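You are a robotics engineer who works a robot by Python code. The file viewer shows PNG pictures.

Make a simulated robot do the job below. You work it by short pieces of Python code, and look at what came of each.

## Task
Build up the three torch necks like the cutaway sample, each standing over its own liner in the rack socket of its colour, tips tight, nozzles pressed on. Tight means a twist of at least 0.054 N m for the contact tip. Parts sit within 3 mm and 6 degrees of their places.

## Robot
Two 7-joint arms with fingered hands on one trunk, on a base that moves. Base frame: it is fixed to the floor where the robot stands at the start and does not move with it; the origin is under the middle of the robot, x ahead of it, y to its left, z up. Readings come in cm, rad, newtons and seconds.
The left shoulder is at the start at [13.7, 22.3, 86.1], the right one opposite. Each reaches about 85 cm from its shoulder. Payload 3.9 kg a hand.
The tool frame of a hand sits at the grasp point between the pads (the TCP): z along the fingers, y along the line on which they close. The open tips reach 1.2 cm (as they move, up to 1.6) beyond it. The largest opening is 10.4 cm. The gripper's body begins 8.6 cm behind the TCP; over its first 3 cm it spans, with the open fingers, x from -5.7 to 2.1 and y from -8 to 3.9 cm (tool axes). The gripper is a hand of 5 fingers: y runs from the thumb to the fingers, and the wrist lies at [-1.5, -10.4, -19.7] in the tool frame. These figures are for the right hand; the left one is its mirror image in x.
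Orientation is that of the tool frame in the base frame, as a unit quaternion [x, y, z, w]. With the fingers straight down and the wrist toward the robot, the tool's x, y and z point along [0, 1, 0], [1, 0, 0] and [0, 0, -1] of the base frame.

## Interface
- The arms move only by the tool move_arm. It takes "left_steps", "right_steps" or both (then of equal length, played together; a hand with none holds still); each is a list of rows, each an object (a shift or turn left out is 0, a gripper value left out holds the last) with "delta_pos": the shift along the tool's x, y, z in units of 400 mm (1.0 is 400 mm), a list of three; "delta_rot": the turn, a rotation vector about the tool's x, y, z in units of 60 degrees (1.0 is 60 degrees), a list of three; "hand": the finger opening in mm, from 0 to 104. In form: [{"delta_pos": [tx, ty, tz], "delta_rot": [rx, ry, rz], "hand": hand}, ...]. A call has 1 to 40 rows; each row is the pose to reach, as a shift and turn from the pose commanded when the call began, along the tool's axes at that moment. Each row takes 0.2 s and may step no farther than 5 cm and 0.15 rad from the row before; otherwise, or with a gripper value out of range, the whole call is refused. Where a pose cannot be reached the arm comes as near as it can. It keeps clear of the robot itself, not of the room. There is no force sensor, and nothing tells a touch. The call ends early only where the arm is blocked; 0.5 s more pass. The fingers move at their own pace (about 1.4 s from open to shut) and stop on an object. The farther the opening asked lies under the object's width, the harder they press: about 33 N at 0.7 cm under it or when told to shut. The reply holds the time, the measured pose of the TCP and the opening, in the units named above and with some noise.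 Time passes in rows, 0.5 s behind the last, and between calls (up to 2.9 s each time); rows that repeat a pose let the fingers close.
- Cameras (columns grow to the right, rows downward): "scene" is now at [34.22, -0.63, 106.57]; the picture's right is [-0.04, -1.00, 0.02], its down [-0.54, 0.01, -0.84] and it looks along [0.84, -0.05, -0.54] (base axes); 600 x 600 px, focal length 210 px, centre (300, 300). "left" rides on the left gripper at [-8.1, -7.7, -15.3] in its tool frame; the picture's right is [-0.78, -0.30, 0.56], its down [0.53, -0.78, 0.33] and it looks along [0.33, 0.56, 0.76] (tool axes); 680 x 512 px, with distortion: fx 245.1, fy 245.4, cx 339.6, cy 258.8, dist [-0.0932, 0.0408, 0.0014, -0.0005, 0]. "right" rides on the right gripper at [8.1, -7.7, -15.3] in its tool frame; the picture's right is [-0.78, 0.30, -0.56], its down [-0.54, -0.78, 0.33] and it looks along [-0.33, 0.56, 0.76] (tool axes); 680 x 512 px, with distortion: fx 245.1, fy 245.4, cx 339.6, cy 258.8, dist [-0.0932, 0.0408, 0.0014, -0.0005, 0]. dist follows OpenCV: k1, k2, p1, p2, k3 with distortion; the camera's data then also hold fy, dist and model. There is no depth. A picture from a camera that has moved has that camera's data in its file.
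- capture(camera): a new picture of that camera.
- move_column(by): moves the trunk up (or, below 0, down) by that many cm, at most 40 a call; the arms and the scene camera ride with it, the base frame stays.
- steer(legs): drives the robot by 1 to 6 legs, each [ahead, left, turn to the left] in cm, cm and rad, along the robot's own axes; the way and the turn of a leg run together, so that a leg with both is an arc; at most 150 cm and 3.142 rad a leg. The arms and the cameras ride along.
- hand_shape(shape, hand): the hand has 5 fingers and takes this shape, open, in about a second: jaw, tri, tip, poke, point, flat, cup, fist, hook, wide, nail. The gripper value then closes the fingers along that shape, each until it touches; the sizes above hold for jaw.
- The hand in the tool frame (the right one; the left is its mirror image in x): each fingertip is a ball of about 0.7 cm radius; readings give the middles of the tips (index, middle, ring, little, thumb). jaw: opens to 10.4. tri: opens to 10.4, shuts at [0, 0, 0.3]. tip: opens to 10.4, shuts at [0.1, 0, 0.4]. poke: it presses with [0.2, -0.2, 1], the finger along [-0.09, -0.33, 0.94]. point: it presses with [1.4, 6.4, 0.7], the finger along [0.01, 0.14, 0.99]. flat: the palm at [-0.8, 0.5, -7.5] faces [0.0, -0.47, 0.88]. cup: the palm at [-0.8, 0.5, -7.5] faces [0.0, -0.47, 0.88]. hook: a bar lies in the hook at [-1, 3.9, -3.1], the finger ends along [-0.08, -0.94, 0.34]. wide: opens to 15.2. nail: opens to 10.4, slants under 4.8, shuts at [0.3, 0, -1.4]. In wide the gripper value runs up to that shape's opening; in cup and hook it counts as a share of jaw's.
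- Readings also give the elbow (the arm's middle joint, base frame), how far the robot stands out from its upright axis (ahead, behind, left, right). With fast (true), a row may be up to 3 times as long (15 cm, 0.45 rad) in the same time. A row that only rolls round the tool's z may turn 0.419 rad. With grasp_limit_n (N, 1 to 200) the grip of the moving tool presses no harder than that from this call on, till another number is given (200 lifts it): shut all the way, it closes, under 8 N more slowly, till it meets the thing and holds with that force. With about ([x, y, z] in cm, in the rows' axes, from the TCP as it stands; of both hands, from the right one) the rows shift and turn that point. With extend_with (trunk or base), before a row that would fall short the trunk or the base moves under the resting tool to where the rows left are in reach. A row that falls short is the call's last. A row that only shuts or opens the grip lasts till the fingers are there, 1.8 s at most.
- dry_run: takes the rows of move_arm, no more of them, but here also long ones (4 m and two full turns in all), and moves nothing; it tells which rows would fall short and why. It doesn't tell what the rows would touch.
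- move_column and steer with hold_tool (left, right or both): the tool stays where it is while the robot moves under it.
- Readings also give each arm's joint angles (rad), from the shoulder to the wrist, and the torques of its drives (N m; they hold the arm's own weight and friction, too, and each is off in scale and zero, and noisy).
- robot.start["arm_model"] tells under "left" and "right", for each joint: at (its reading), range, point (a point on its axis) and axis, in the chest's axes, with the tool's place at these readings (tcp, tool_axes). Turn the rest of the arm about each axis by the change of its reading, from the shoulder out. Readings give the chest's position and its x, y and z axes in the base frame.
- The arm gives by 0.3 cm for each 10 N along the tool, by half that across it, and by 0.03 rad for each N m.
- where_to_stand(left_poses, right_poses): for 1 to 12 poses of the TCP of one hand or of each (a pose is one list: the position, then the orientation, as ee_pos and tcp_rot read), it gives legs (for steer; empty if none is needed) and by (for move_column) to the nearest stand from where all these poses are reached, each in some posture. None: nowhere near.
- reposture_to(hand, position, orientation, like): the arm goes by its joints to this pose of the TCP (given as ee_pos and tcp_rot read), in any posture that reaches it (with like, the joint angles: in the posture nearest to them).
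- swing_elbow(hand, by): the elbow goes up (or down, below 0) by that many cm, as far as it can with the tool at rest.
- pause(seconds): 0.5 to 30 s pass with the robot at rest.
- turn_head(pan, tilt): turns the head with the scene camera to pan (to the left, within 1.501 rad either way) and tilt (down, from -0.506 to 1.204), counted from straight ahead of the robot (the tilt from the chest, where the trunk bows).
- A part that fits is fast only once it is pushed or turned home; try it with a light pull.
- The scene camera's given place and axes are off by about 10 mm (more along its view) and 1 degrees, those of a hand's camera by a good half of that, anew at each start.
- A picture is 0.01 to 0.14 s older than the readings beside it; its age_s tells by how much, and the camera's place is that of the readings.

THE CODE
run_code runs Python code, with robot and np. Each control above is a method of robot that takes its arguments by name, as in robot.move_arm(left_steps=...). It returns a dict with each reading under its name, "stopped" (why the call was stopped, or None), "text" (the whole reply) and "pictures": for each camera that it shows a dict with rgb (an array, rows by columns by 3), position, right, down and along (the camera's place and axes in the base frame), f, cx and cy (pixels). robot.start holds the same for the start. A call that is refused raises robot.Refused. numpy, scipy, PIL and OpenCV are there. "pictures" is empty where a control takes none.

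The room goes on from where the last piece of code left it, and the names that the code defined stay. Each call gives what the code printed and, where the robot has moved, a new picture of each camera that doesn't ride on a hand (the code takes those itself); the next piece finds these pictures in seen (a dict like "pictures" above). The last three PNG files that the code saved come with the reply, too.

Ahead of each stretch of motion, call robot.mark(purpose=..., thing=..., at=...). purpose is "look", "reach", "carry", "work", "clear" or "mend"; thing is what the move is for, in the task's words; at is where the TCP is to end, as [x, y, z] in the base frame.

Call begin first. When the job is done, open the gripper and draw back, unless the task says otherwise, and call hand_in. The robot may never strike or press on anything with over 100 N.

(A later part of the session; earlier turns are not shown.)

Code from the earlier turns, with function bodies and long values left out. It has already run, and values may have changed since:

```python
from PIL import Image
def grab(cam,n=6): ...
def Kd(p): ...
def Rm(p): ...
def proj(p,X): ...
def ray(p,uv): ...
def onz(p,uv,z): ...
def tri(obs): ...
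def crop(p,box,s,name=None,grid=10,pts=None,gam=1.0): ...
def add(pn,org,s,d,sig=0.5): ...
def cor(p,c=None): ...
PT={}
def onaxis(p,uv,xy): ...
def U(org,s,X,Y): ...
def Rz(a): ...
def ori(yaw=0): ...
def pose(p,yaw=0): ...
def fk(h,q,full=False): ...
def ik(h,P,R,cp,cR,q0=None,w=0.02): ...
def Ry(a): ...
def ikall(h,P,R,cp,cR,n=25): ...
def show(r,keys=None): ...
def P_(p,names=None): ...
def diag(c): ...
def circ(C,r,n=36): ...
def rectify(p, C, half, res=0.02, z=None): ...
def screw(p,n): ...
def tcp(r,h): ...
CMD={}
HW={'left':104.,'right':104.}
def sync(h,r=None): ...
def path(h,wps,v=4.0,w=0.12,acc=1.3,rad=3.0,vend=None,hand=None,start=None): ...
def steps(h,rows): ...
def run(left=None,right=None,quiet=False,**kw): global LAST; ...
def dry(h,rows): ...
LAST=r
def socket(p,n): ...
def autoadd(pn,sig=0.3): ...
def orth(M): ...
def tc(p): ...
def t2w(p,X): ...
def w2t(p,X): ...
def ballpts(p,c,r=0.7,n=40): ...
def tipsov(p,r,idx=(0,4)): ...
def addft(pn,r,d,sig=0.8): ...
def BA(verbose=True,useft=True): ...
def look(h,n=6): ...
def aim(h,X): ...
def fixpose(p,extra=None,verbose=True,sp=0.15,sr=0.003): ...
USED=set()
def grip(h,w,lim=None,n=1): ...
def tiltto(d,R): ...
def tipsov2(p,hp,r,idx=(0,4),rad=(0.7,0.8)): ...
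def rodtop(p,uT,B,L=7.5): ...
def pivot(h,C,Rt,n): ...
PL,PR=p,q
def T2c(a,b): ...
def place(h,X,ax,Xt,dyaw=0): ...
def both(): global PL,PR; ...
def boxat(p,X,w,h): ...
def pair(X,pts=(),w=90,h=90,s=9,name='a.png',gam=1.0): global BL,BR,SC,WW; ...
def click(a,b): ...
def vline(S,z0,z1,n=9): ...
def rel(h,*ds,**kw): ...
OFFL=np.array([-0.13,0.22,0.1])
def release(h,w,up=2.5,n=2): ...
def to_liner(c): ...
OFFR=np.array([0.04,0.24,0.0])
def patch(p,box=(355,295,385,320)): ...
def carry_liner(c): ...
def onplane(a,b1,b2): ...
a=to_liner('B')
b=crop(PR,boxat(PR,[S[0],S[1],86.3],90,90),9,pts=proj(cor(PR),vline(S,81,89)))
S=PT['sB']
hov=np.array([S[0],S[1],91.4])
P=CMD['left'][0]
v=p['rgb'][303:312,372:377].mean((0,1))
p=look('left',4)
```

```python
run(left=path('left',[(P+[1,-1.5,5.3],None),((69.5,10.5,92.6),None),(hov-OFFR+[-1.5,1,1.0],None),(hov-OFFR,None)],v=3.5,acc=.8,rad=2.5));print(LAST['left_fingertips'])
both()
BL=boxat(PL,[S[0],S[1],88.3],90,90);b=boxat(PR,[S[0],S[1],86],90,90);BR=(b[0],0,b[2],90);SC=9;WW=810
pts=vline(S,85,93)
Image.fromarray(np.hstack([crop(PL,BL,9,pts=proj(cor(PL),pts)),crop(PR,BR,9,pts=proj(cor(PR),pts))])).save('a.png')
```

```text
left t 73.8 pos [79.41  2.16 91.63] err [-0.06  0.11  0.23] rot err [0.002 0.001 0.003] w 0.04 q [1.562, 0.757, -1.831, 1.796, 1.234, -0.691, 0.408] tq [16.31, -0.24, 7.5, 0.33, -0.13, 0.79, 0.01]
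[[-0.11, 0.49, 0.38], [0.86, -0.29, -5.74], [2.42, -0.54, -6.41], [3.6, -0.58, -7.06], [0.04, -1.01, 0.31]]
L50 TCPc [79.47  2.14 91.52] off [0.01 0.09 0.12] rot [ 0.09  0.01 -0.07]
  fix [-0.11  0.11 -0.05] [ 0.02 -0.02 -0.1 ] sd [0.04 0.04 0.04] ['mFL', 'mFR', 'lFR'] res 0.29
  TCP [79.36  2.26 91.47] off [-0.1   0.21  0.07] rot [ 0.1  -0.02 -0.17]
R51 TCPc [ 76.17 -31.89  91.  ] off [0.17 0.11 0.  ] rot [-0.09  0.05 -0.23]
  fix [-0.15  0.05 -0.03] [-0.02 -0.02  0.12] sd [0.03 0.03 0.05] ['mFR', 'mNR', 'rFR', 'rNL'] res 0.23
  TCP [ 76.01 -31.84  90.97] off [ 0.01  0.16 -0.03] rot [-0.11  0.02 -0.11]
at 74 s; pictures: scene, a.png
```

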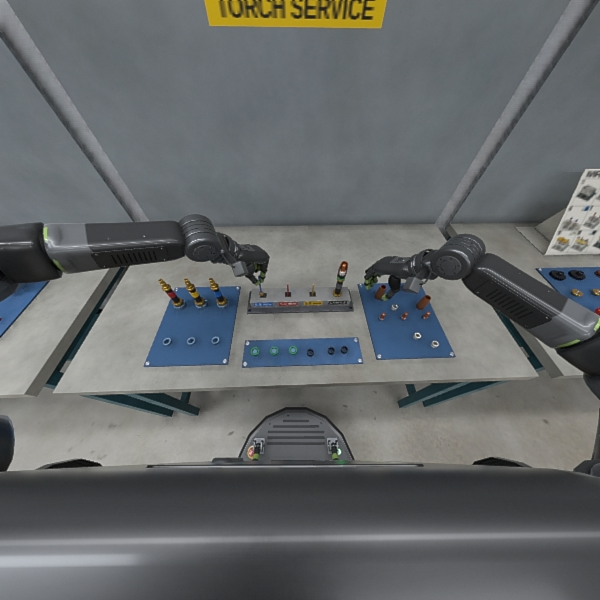

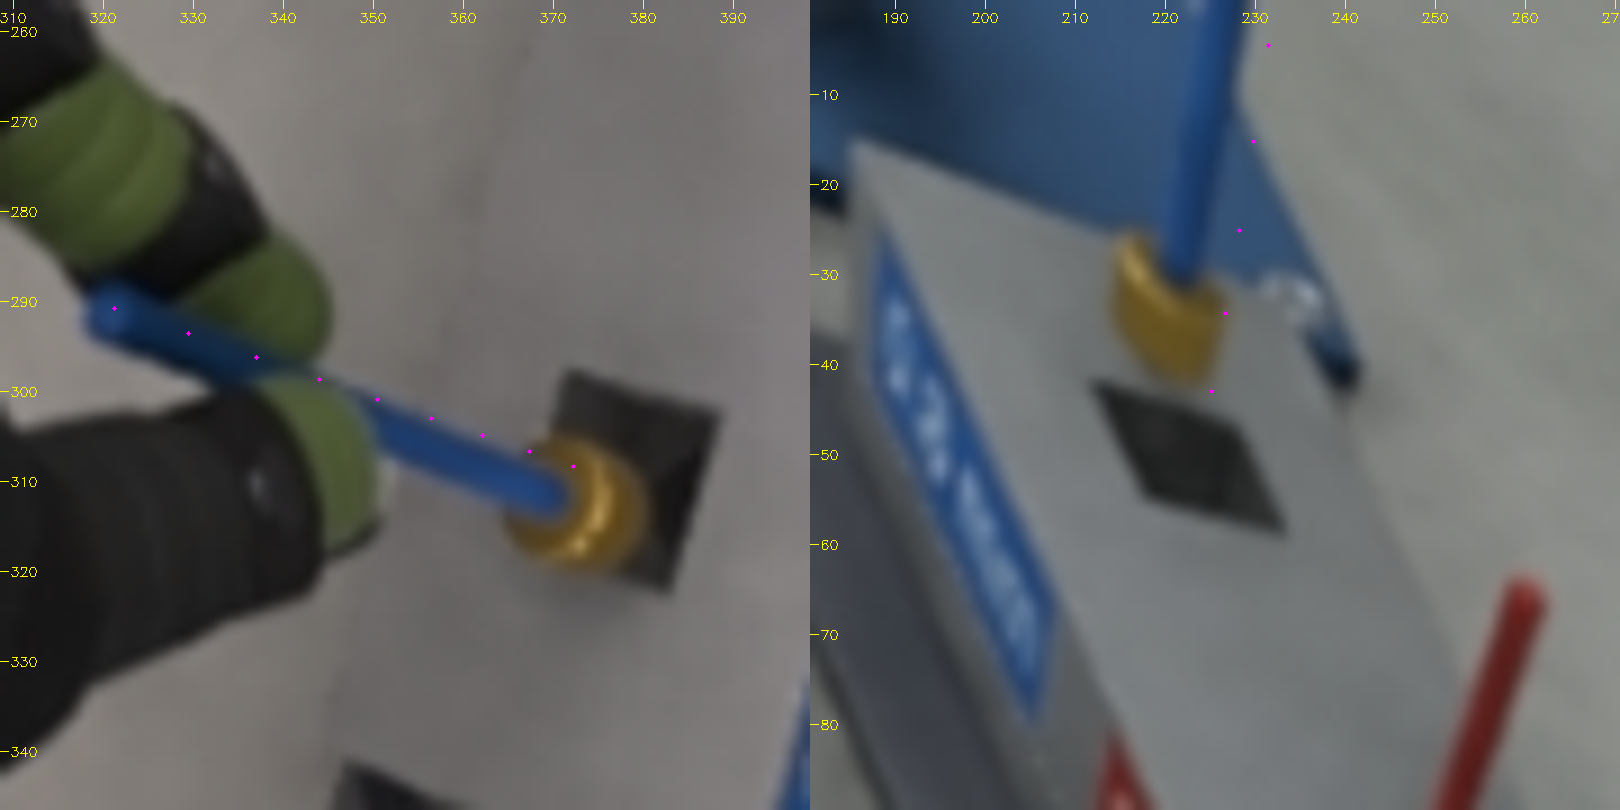

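```python
Fc=click((576,505),(1168,308));print(onplane((111,313),(1183,250),(1226,5)))
Tp=rodtop(PL,U(BL[:2],9,111,313),Fc,7.82);print(Tp,w2t(PL,Tp))
ax=(Tp-Fc)/np.linalg.norm(Tp-Fc);print(ax,np.degrees(np.arccos(ax[2])),Fc-S)
assert ax[2]>np.cos(np.radians(6))
Pa,Ra=place('left',Fc,ax,[S[0],S[1]-0.05,84.6]);Pb,_=place('left',Fc,ax,[S[0],S[1]-0.07,82.45])
run(left=path('left',[(Pa,Ra),(Pb,None)],v=0.8,w=0.04,acc=.5,rad=0.6))
both();pair([S[0],S[1],85.8],vline(S,82.2,90.2),h=80)
```

```text
[78.98  2.65 85.61] res [[0.1, 0.0], [0.1, -0.0]] in left tool [ 0.   -0.54  5.86]
[79.19  2.33 93.37] in left tool [-0.07 -0.18 -1.9 ]
[79.191  2.331 93.367]
[79.147  2.33  93.417] [-0.098 -0.206 -1.95 ]
[ 0.021 -0.041  0.999] 2.6623464232096237 [-0.525  0.366  1.644]
left t 75.3 pos [79.86  2.21 88.36] err [-0.01  0.36  0.1 ] rot err [ 0.007  0.005 -0.003] w 0.04 q [1.477, 0.752, -1.833, 1.751, 1.168, -0.599, 0.408] tq [16.53, 0.32, 7.56, 0.43, -0.13, 0.95, -0.05]
L52 TCPc [79.87  2.08 88.27] off [0.   0.22 0.01] rot [ 0.31  0.28 -0.16]
  fix [-0.03  0.1  -0.06] [ 0.04 -0.06 -0.09] sd [0.03 0.03 0.03] ['mFL', 'mFR', 'lFR'] res 0.19
  TCP [79.84  2.18 88.21] off [-0.03  0.32 -0.05] rot [ 0.36  0.22 -0.25]
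R53 TCPc [ 76.16 -31.87  91.01] off [0.16 0.13 0.01] rot [-0.08  0.03 -0.22]
  fix [-0.15  0.04 -0.03] [-0.02 -0.02  0.11] sd [0.03 0.03 0.05] ['mFR', 'mNR', 'rFR', 'rNL'] res 0.24
  TCP [ 76.02 -31.83  90.98] off [ 0.02  0.17 -0.02] rot [-0.1   0.01 -0.11]
at 75 s; pictures: scene, a.png
```

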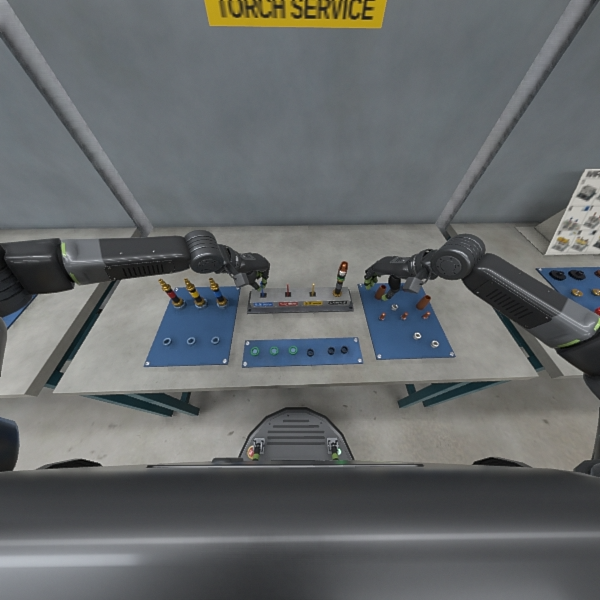

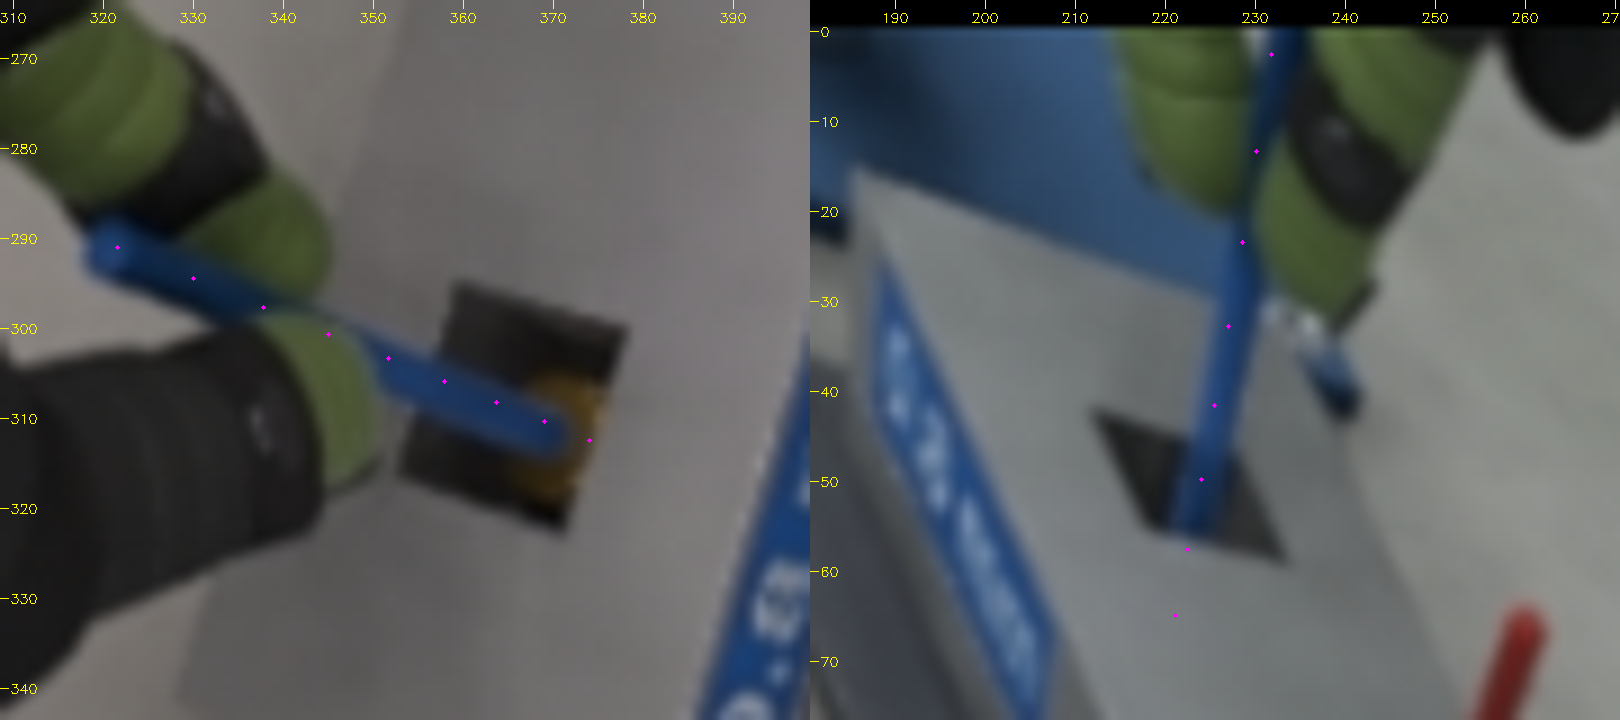

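```python
run(left=rel('left',(-0.06,-0.1,-0.25),(-0.08,-0.12,-1.2)))
both();pair([S[0],S[1],85.8],vline(S,81.0,89.0),h=80)
```

```text
left t 76.4 pos [79.96  1.99 87.13] err [0.17 0.26 0.07] rot err [ 0.007  0.005 -0.003] w 0.04 q [1.452, 0.737, -1.848, 1.726, 1.138, -0.569, 0.422] tq [17.11, -0.13, 7.47, 0.92, -0.02, 0.74, -0.03]
L54 TCPc [79.9   1.88 87.06] off [ 0.11  0.15 -0.  ] rot [ 0.36  0.24 -0.19]
  fix [-0.07  0.15  0.  ] [-0.01 -0.06 -0.07] sd [0.02 0.03 0.03] ['mFL', 'mFR', 'lFR'] res 0.34
  TCP [79.83  2.03 87.06] off [0.05 0.3  0.  ] rot [ 0.35  0.18 -0.26]
R55 TCPc [ 76.15 -31.89  90.97] off [ 0.15  0.11 -0.03] rot [-0.11  0.06 -0.22]
  fix [-0.14  0.05 -0.04] [-0.01 -0.01  0.14] sd [0.03 0.03 0.05] ['mFR', 'mNR', 'rFR', 'rNL'] res 0.23
  TCP [ 76.01 -31.84  90.93] off [ 0.01  0.16 -0.07] rot [-0.12  0.05 -0.09]
at 76 s; pictures: scene, a.png
```

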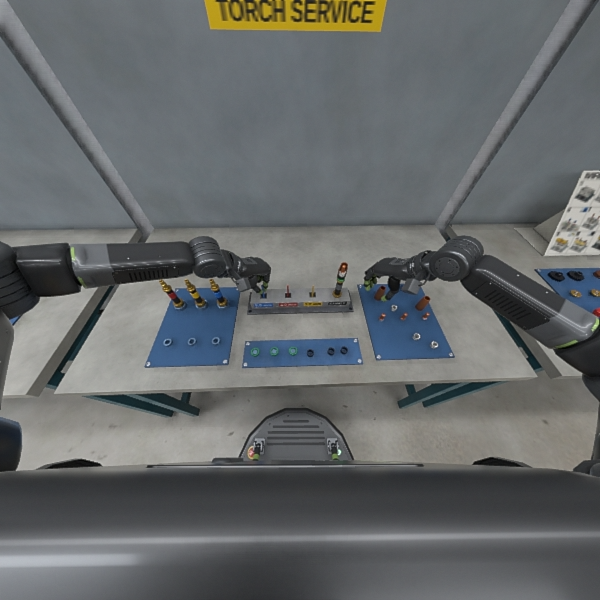

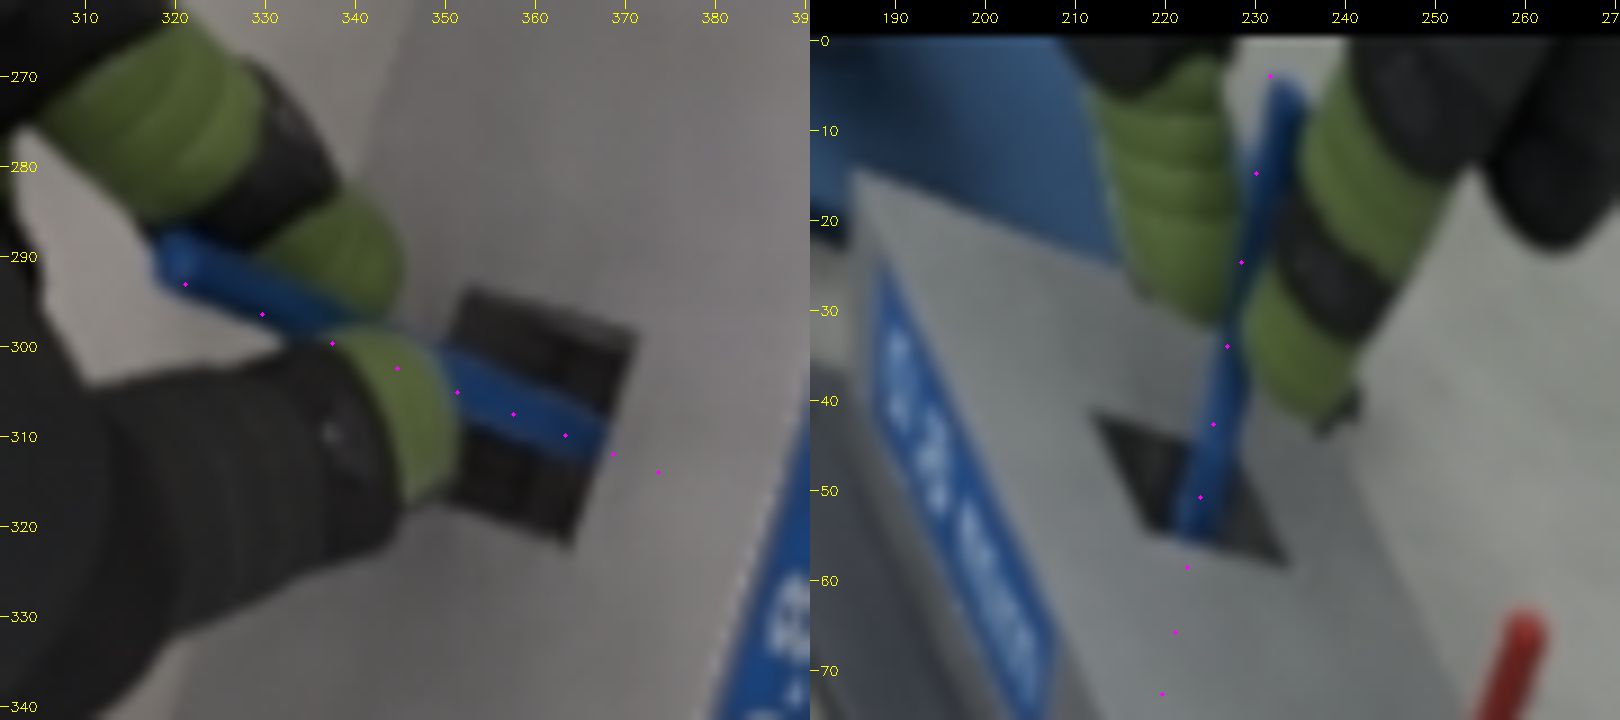

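```python
P,R=CMD['left']
robot.mark(purpose='clear',thing='blue liner',at=(P+[0,0,5]).tolist())
run(left=[(P,R,18)],quiet=True)
N=PT['ntY']
robot.mark(purpose='reach',thing='yellow neck',at=[N[0],N[1],92.3])
g=np.array([N[0],N[1],97.0])-OFFL
run(left=path('left',[(P+[0,0,5.5],None),((78.5,9,97.5),-45),(g,None)],v=3.8,acc=1.0,rad=3,vend=0.7))
r=robot.hand_shape(shape='tri',hand='left');LAST=r;HW['left']=104;print(r['left_fingertips'],r['left_width'])
both()
crop(PL,(260,150,480,400),5,'a.png',pts=P_(PL))
S=PT['sB'];crop(PR,(190,0,320,180),6,'b.png',pts=proj(cor(PR),np.vstack([vline(PT[k],81,89) for k in('sB','sR','sY')])))
```

```text
left t 81.5 pos [77.72 22.65 97.09] err [-0.1   0.19  0.19] rot err [ 0.002 -0.004  0.   ] w 1.95 q [1.59, 1.23, -1.723, 1.747, 1.766, -0.806, -0.372] tq [12.47, -0.81, 7.52, 0.05, 0.2, 0.93, 0.0]
[[-0.65, 5.74, 0.39], [0.93, 5.38, 0.49], [2.5, -0.72, -5.46], [3.57, -0.79, -6.08], [0.02, -5.73, 0.18]] 9.61
L56 TCPc [77.67 22.64 96.98] off [-0.15  0.18  0.08] rot [ 0.03 -0.05  0.08]
  fix [ 0.02  0.09 -0.08] [-0.09 -0.01 -0.12] sd [0.06 0.04 0.1 ] ['mFL', 'lNR', 'rFL', 'sY'] res 0.43
  TCP [77.68 22.73 96.9 ] off [-0.14  0.27  0.  ] rot [-0.06 -0.07 -0.04]
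R57 TCPc [ 76.11 -31.92  91.04] off [0.11 0.08 0.04] rot [-0.2   0.03 -0.21]
  fix [-0.14  0.17 -0.01] [-0.   -0.03  0.11] sd [0.03 0.03 0.05] ['mFR', 'mNR', 'rFR', 'rNL'] res 0.31
  TCP [ 75.97 -31.74  91.03] off [-0.03  0.26  0.03] rot [-0.2  -0.01 -0.1 ]
at 83 s; pictures: scene, a.png, b.png
```

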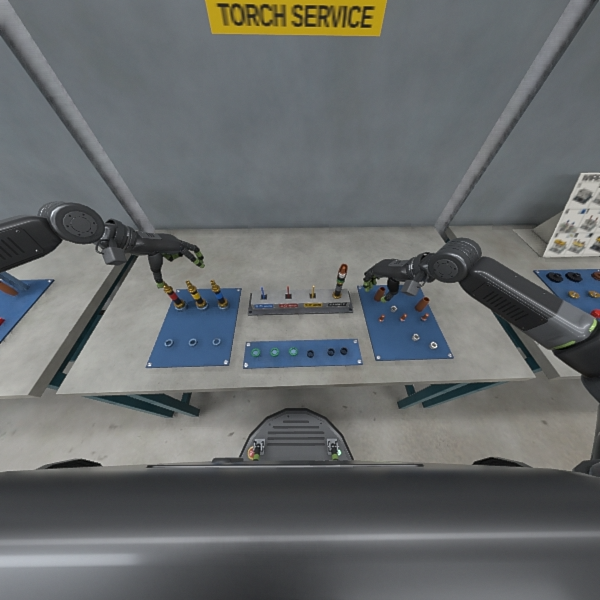

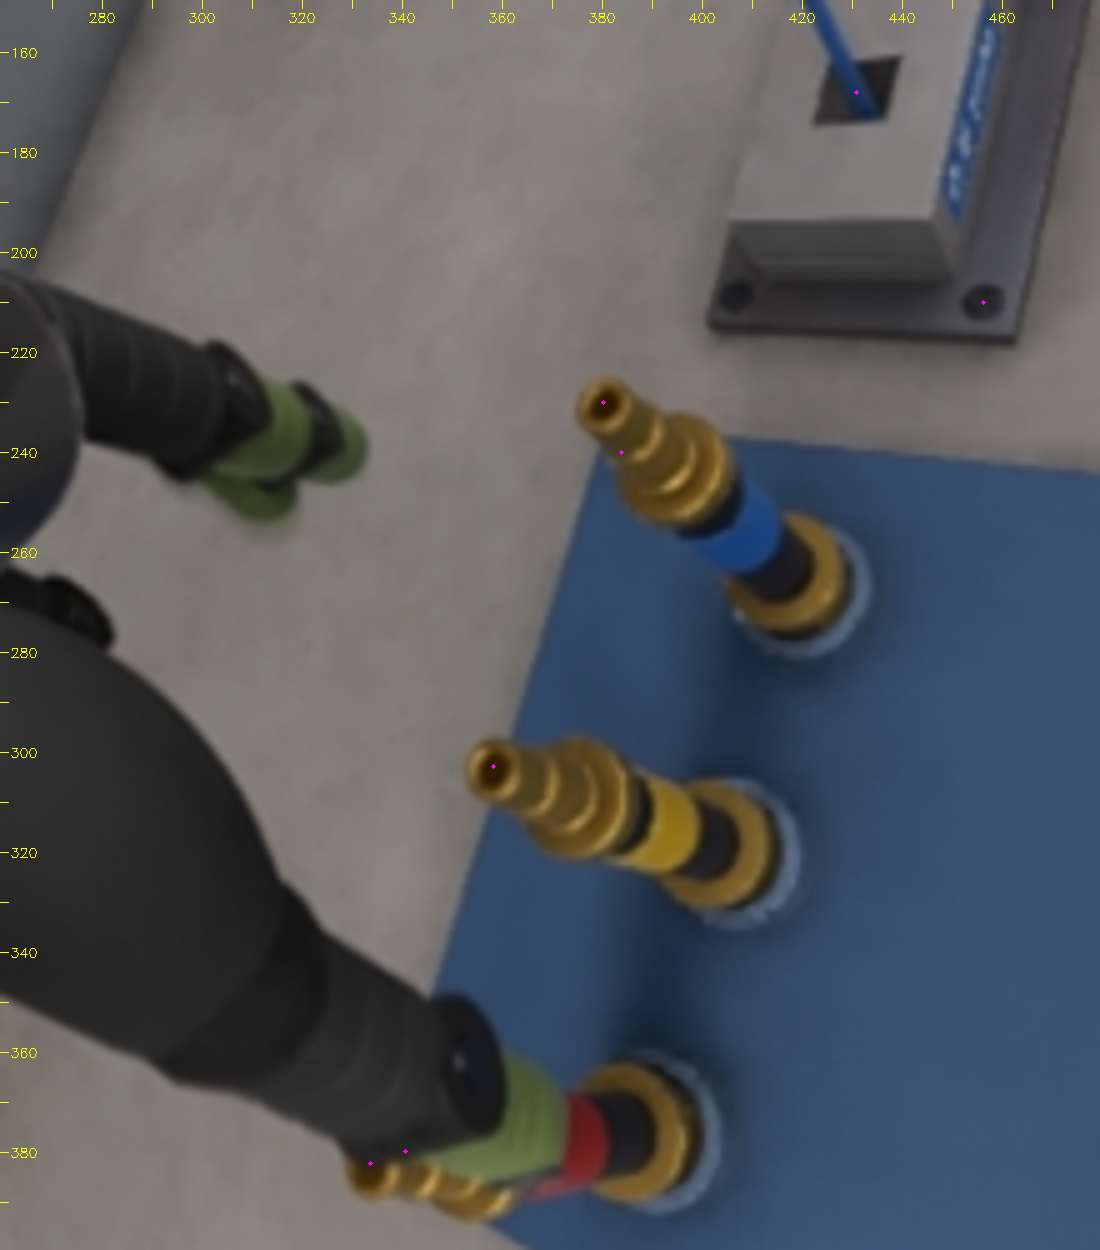

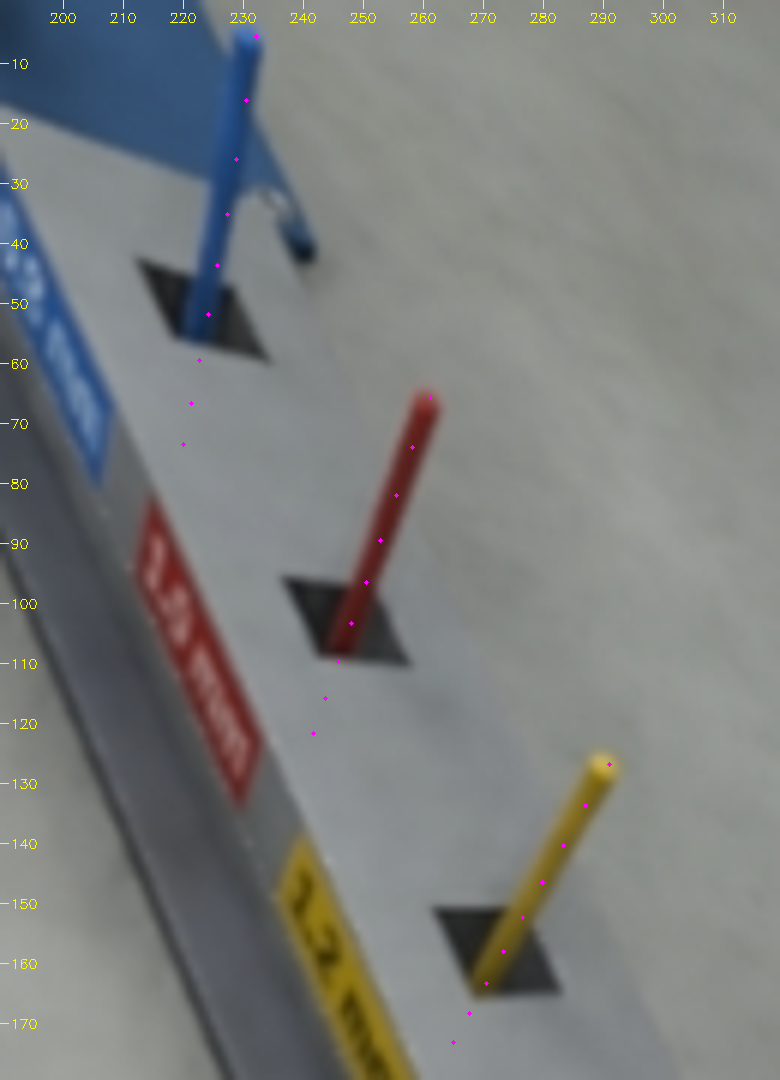

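```python
USED|={'sB','sR','sY'}
fixpose(PL)
for k,uv in (('ntY',U((260,150),5,492,770)),('ntB',U((260,150),5,604,404))):print(k,onz(cor(PL),uv,PT[k][2])-PT[k])
po=np.array([0.18,0.15,0])
N=(PT['ntY']+onz(cor(PL),U((260,150),5,492,770),PT['ntY'][2]))/2
tgt=np.array([N[0],N[1],92.9])-ori(-45)@po
rows=path('left',[(aim('left',tgt+[0,0,2.5]),None),(aim('left',tgt),None)],v=0.9,acc=.5,rad=1,hand=28)
run(left=rows);print(LAST['left_fingertips'])
PL=look('left');fixpose(PL);print('neck in tool',w2t(PL,N))
crop(PL,(290,245,420,345),9,'a.png',pts=list(tipsov(PL,LAST,(0,1,4)))+list(proj(cor(PL),vline(N,81.4,93.4,7))))
```

```text
fix [ 0.02  0.08 -0.02] [-0.06 -0.06 -0.15] sd [0.06 0.04 0.1 ] ['mFL', 'lNR', 'rFL'] res 0.29
  TCP [77.68 22.71 96.96] off [-0.14  0.26  0.06] rot [-0.03 -0.12 -0.08]
ntY [0.022 0.066 0.   ]
ntB [-0.     0.004  0.   ]
left t 87.0 pos [77.55 22.58 92.89] err [-0.06  0.15  0.05] rot err [-0.001 -0.003  0.   ] w 3.13 q [1.501, 1.215, -1.74, 1.726, 1.744, -0.714, -0.4] tq [13.62, 0.57, 7.59, 0.25, 0.25, 0.81, -0.04]
[[-0.88, 2.19, 0.39], [0.86, 2.18, 0.36], [2.5, -0.72, -5.46], [3.52, -0.75, -6.18], [-0.03, -2.1, 0.32]]
L58 TCPc [77.58 22.6  92.9 ] off [-0.03  0.17  0.06] rot [-0.06 -0.04  0.05]
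  fix [-0.09  0.13 -0.06] [ 0.07  0.02 -0.03] sd [0.06 0.07 0.1 ] ['mFL', 'lNR'] res 0.11
  TCP [77.49 22.73 92.84] off [-0.11  0.3  -0.01] rot [ 0.02 -0.02  0.03]
neck in tool [ 0.134  0.161 -0.583]
at 87 s; pictures: scene, a.png
```

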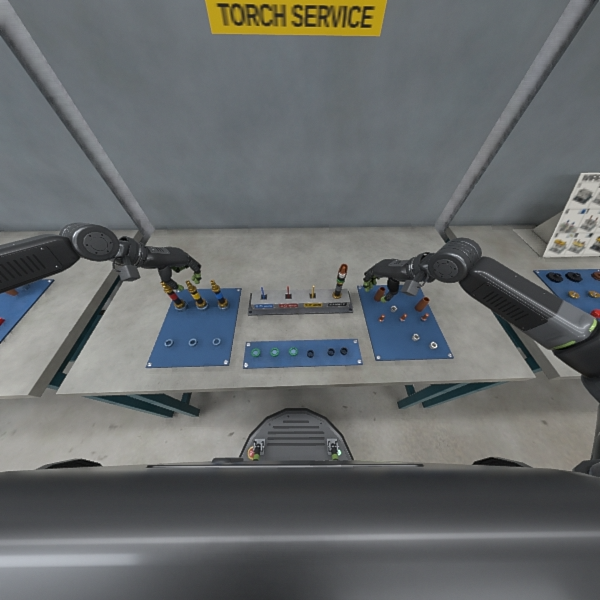

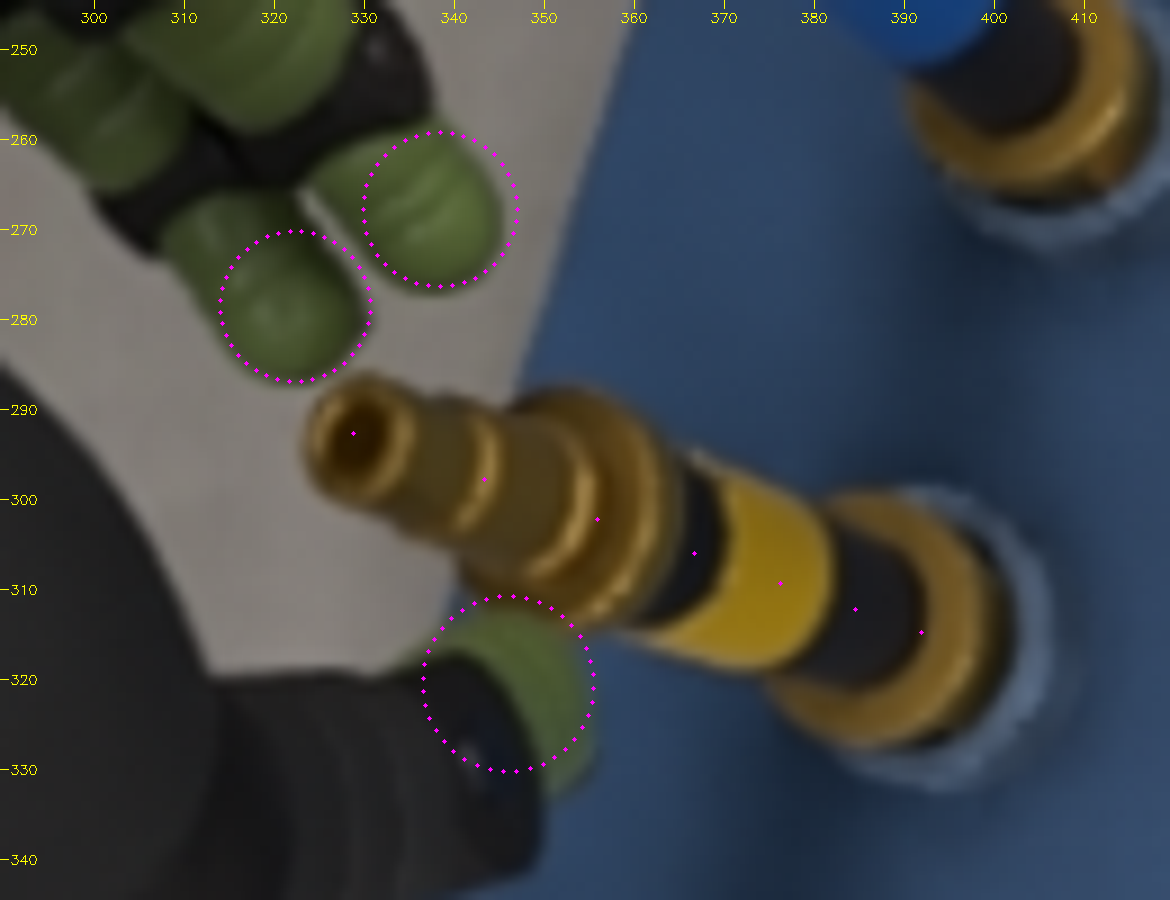

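```python
grip('left',0,18)
p=look('left',4);a=crop(p,(305,260,415,345),7,pts=list(tipsov(p,LAST,(0,1,4))))
robot.mark(purpose='carry',thing='yellow neck',at=[80.1,-13.7,94.1])
run(left=rel('left',(0,0,3.0),v=1.2,acc=.5,vend=1.0));print(LAST['left_fingertips'])
p=look('left',4);b=crop(p,(305,260,415,345),7,pts=list(tipsov(p,LAST,(0,1,4))))
Image.fromarray(np.hstack([a,b])).save('a.png')
```

```text
left t 88.9 pos [77.7  22.6  93.09] err [0.09 0.17 0.25] rot err [-0.002 -0.005  0.   ] w 0.56 q [1.501, 1.216, -1.738, 1.726, 1.744, -0.712, -0.401] tq [11.83, 0.59, 7.08, 0.11, 0.35, 0.59, -0.04]
  tips [-0.9, 0.78, 0.35] [0.95, 0.89, 0.46] [-0.05, -0.99, 0.21]
L59 TCPc [77.73 22.61 93.  ] off [0.12 0.18 0.16] rot [-0.06 -0.37  0.02]
left t 90.2 pos [77.59 22.67 95.99] err [-0.02  0.24  0.15] rot err [ 0.001 -0.002  0.   ] w 0.13 q [1.546, 1.229, -1.702, 1.745, 1.751, -0.792, -0.374] tq [13.21, -0.94, 7.83, -0.33, 0.19, 0.98, -0.09]
[[-0.79, 0.52, 0.29], [0.83, 0.03, 0.08], [2.49, -0.42, -6.47], [3.73, -0.61, -7.02], [-0.09, 0.13, -0.11]]
L60 TCPc [77.6  22.46 96.  ] off [-0.    0.03  0.16] rot [-0.03  0.18  0.09]
at 90 s; pictures: scene, a.png
```

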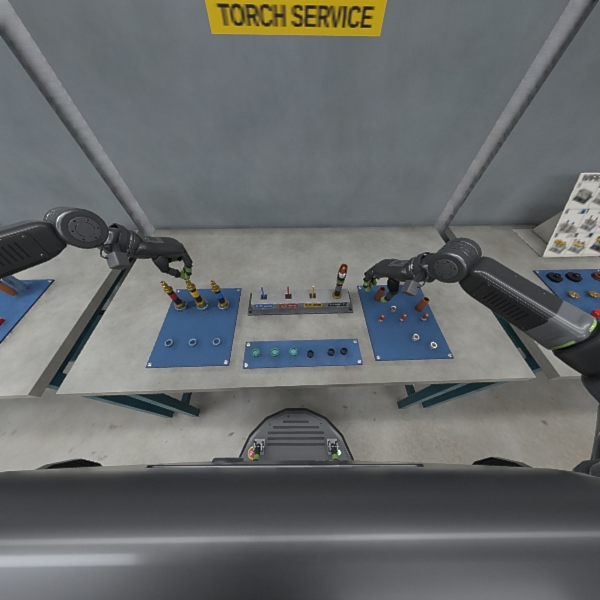

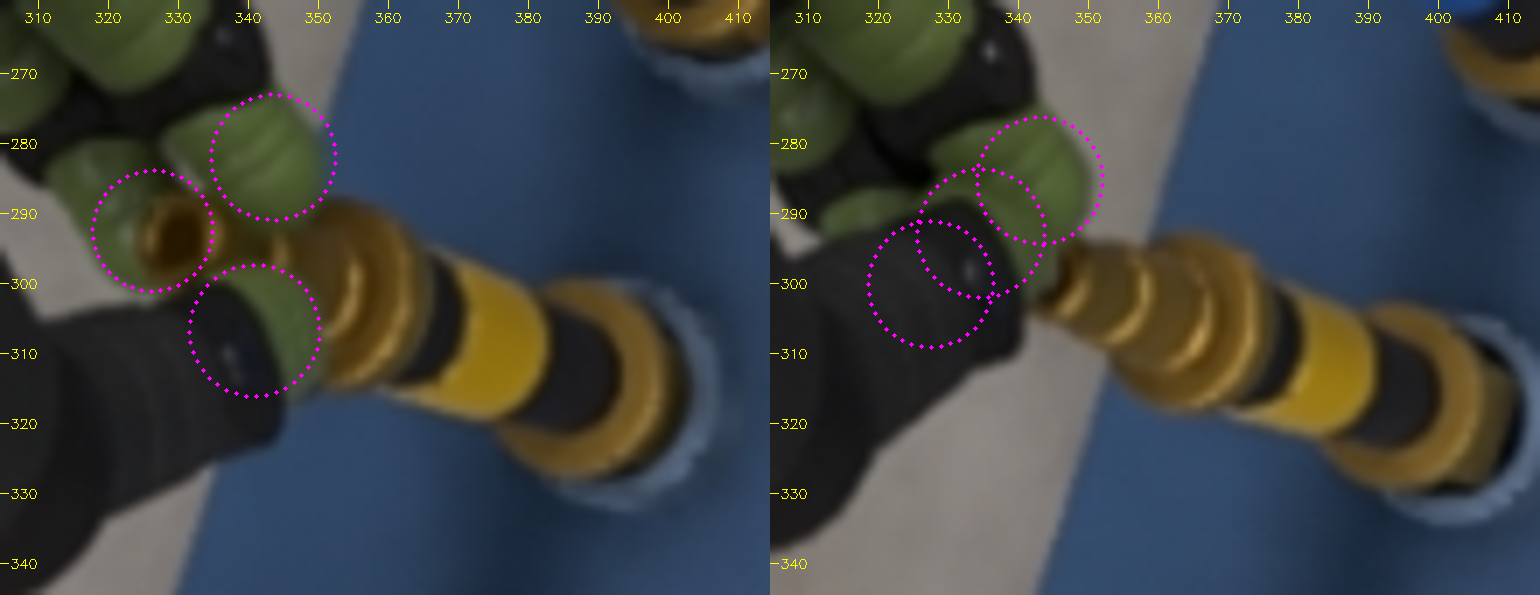

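```python
PL=look('left',6);fixpose(PL)
crop(PL,(305,245,435,355),9,'a.png',pts=list(proj(cor(PL),vline(N,81.4,93.4,7))))
s=look('scene',6);crop(s,(150,250,240,320),10,'b.png')
print(LAST['left_joint torques'])
```

```text
L61 TCPc [77.6  22.46 96.  ] off [-0.    0.03  0.16] rot [-0.03  0.18  0.09]
  fix [-0.02  0.21 -0.05] [ 0.09 -0.   -0.05] sd [0.06 0.08 0.11] ['mFL', 'lNR'] res 0.05
  TCP [77.58 22.67 95.95] off [-0.03  0.24  0.11] rot [0.06 0.18 0.04]
[13.21, -0.94, 7.83, -0.33, 0.19, 0.98, -0.09]
at 90 s; pictures: a.png, b.png
```

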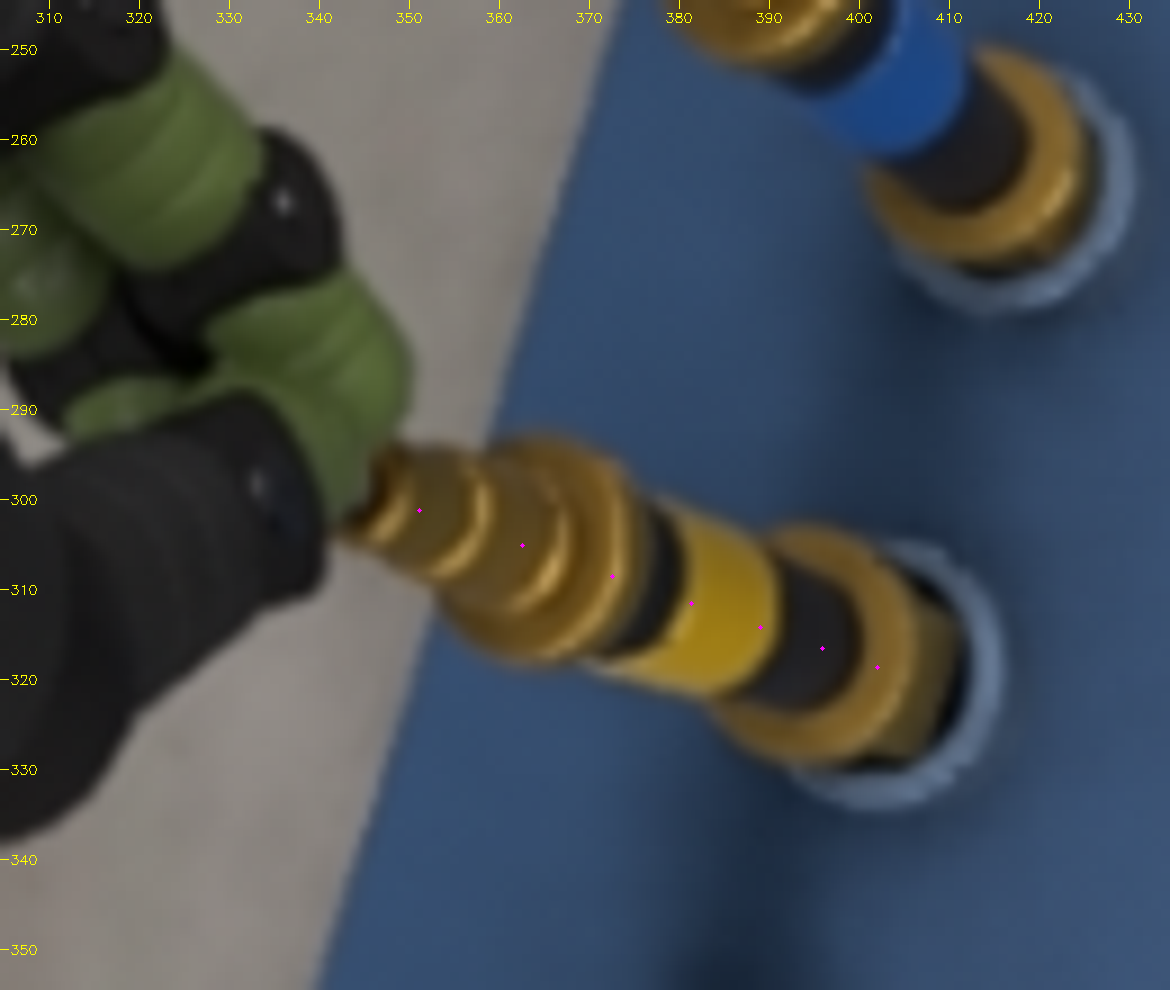

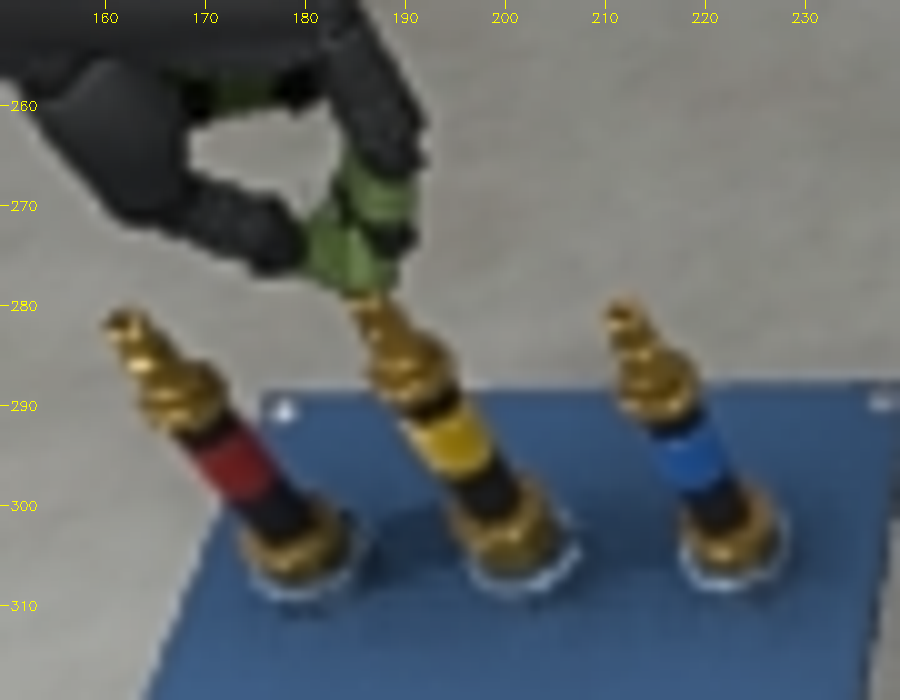

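```python
L61=PL;fixpose(s,sp=.3,sr=.004);S62=s
crop(L61,(375,295,425,345),18,'a.png',gam=0.6)
# neck profile guess (r, height above foot)
def rings(C,ax,prof,n=28):
    ax=np.array(ax,float)/np.linalg.norm(ax);a=np.cross(ax,[1,0,0]);a/=np.linalg.norm(a);b=np.cross(ax,a);t=np.linspace(0,2*np.pi,n,endpoint=False)
    return np.vstack([np.array(C)+h*ax+r*(np.outer(np.cos(t),a)+np.outer(np.sin(t),b)) for r,h in prof])
NECK=[(1.5,2.45),(1.2,9.8),(0.55,12.95)]
N0=np.array([N[0],N[1],80.45])
pts=np.vstack([rings(N0+[0,0,1.1],[0,0,1],NECK),rings([*PT['ntB'][:2],80.45],[0,0,1],NECK),rings([*PT['ntR'][:2],80.45],[0,0,1],NECK)])
crop(L61,(325,215,435,345),8,'b.png',pts=proj(cor(L61),pts))
crop(S62,(155,265,235,315),16,'c.png',pts=proj(cor(S62),pts))
```

```text
fix [ 0.06 -0.02  0.  ] [-0.06 -0.05  0.  ] sd [0.17 0.2  0.13] ['mNL', 'mFR', 'mNR', 'lFR', 'lNR', 'rNL'] res 0.18
at 90 s; pictures: a.png, b.png, c.png
```

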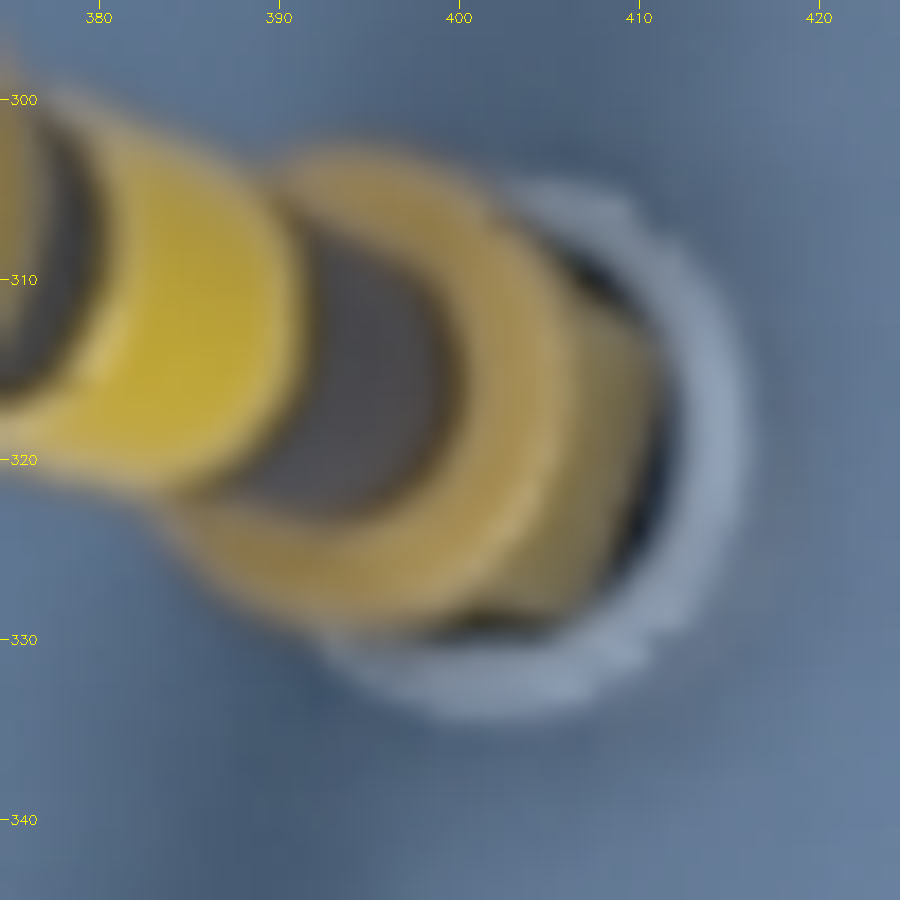

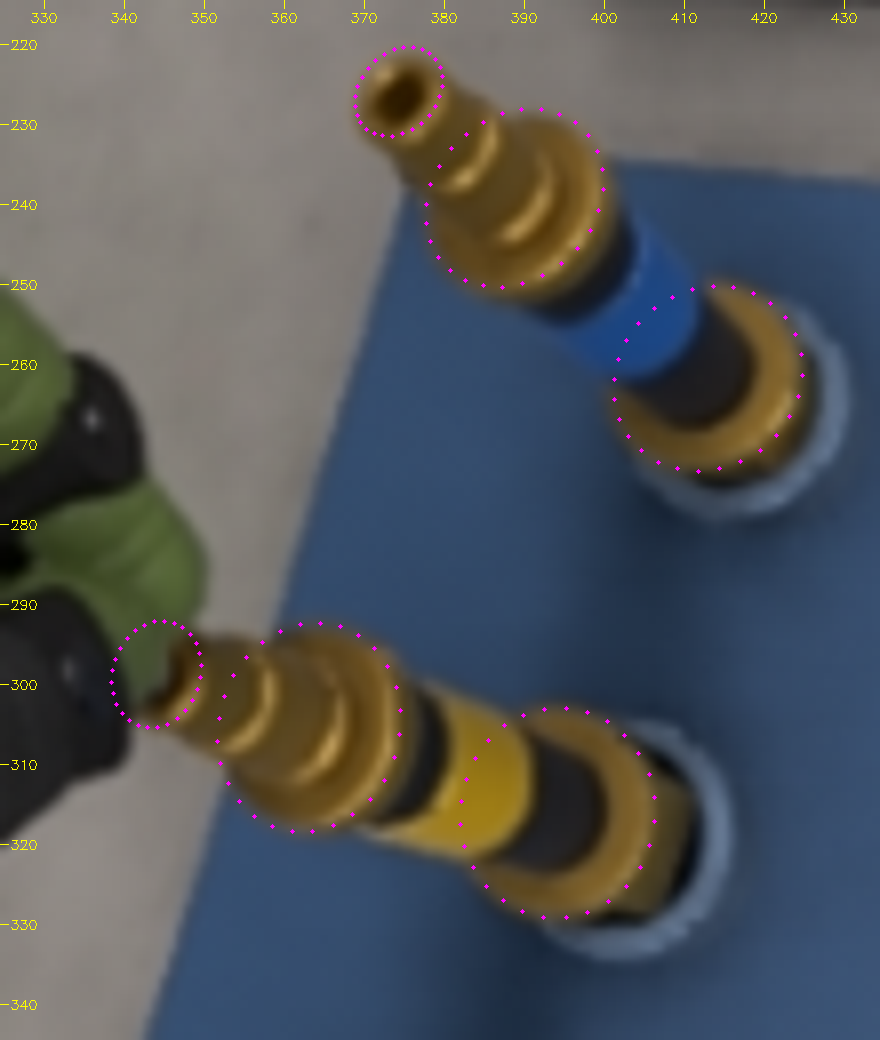

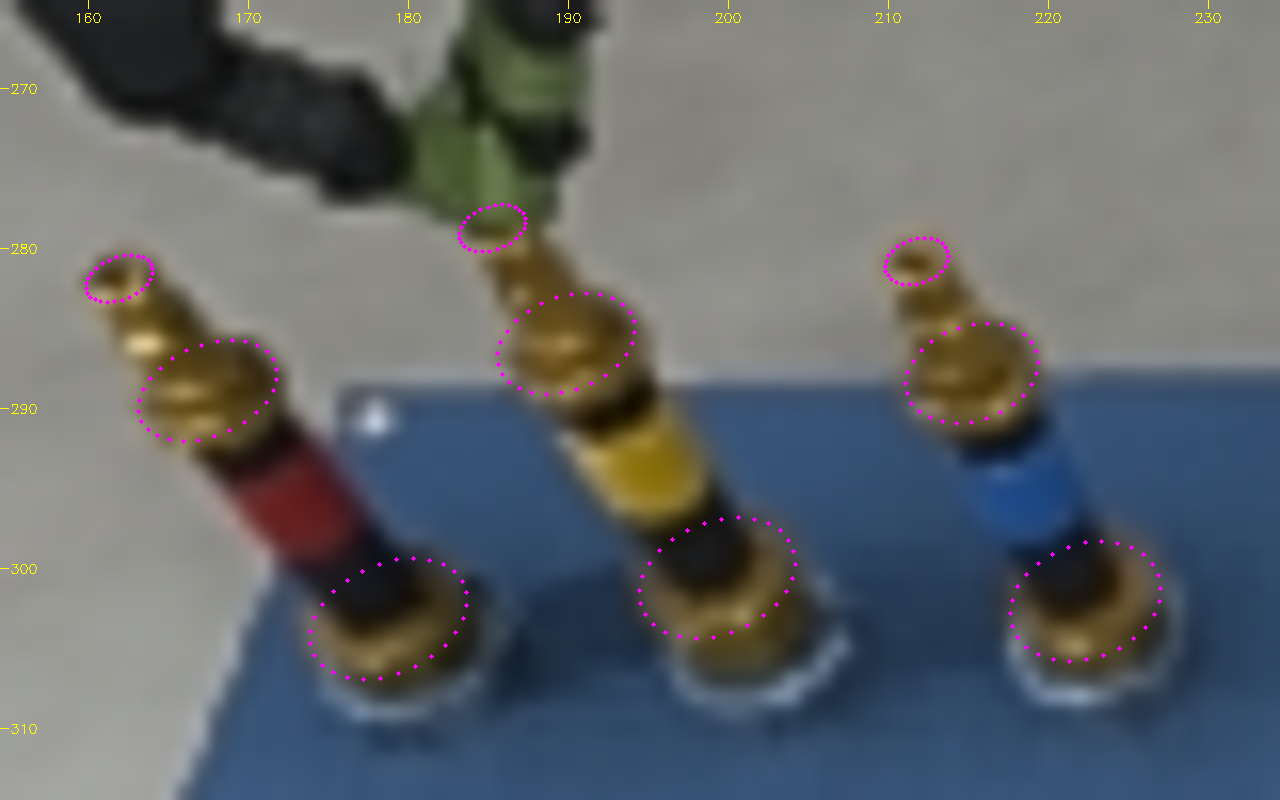

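```python
c1=onz(cor(L61),U((375,295),18,657,333),81.55);c2=onz(cor(L61),U((375,295),18,567,622),81.55);e=c2-c1
print(c1-N0,c2-N0,np.linalg.norm(e),np.degrees(np.arctan2(e[1],e[0])))
tgt=np.array([N[0],N[1],90.37])-ori(-45)@np.array([0.0,0.08,0])
robot.mark(purpose='mend',thing='yellow neck',at=tgt.tolist())
P,R=CMD['left']
rows=[(P+[0,0,.2],R,38),(P+[0,0,.3],R,38),(P+[0,0,.3],R,38),(P+[0,0,.3],R,38)]
rows+=path('left',[(aim('left',tgt+[0,0,4]),None),(aim('left',tgt),None)],v=1.0,acc=.5,rad=1,start=(P+[0,0,.3],R))
run(left=rows);print(LAST['left_fingertips'])
PL=look('left');fixpose(PL);print('neck in tool',w2t(PL,N0+[0,0,9.5]))
crop(PL,(270,235,420,345),9,'a.png',pts=list(tipsov(PL,LAST,(0,1,4)))+list(proj(cor(PL),rings(N0+[0,0,1.1],[0,0,1],NECK))))
```

```text
[-0.935 -1.008  1.1  ] [-0.945  1.012  1.1  ] 2.019409186588419 90.2860471493901
left t 93.2 pos [77.68 22.87 90.39] err [0.01 0.34 0.13] rot err [0.001 0.003 0.   ] w 3.69 q [1.449, 1.192, -1.758, 1.689, 1.745, -0.658, -0.431] tq [13.13, 0.44, 7.19, 0.56, 0.24, 0.93, -0.01]
[[-0.93, 2.52, 0.35], [0.92, 2.67, 0.38], [2.52, -0.71, -5.61], [3.56, -0.78, -6.15], [0.03, -2.64, 0.24]]
L63 TCPc [77.75 22.59 90.28] off [0.08 0.07 0.02] rot [ 0.08  0.13 -0.01]
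  fix [-0.13  0.14 -0.08] [ 0.06  0.   -0.09] sd [0.06 0.11 0.14] ['mFL'] res 0.06
  TCP [77.61 22.73 90.19] off [-0.06  0.21 -0.07] rot [ 0.14  0.13 -0.09]
neck in tool [0.045 0.079 0.243]
at 93 s; pictures: scene, a.png
```

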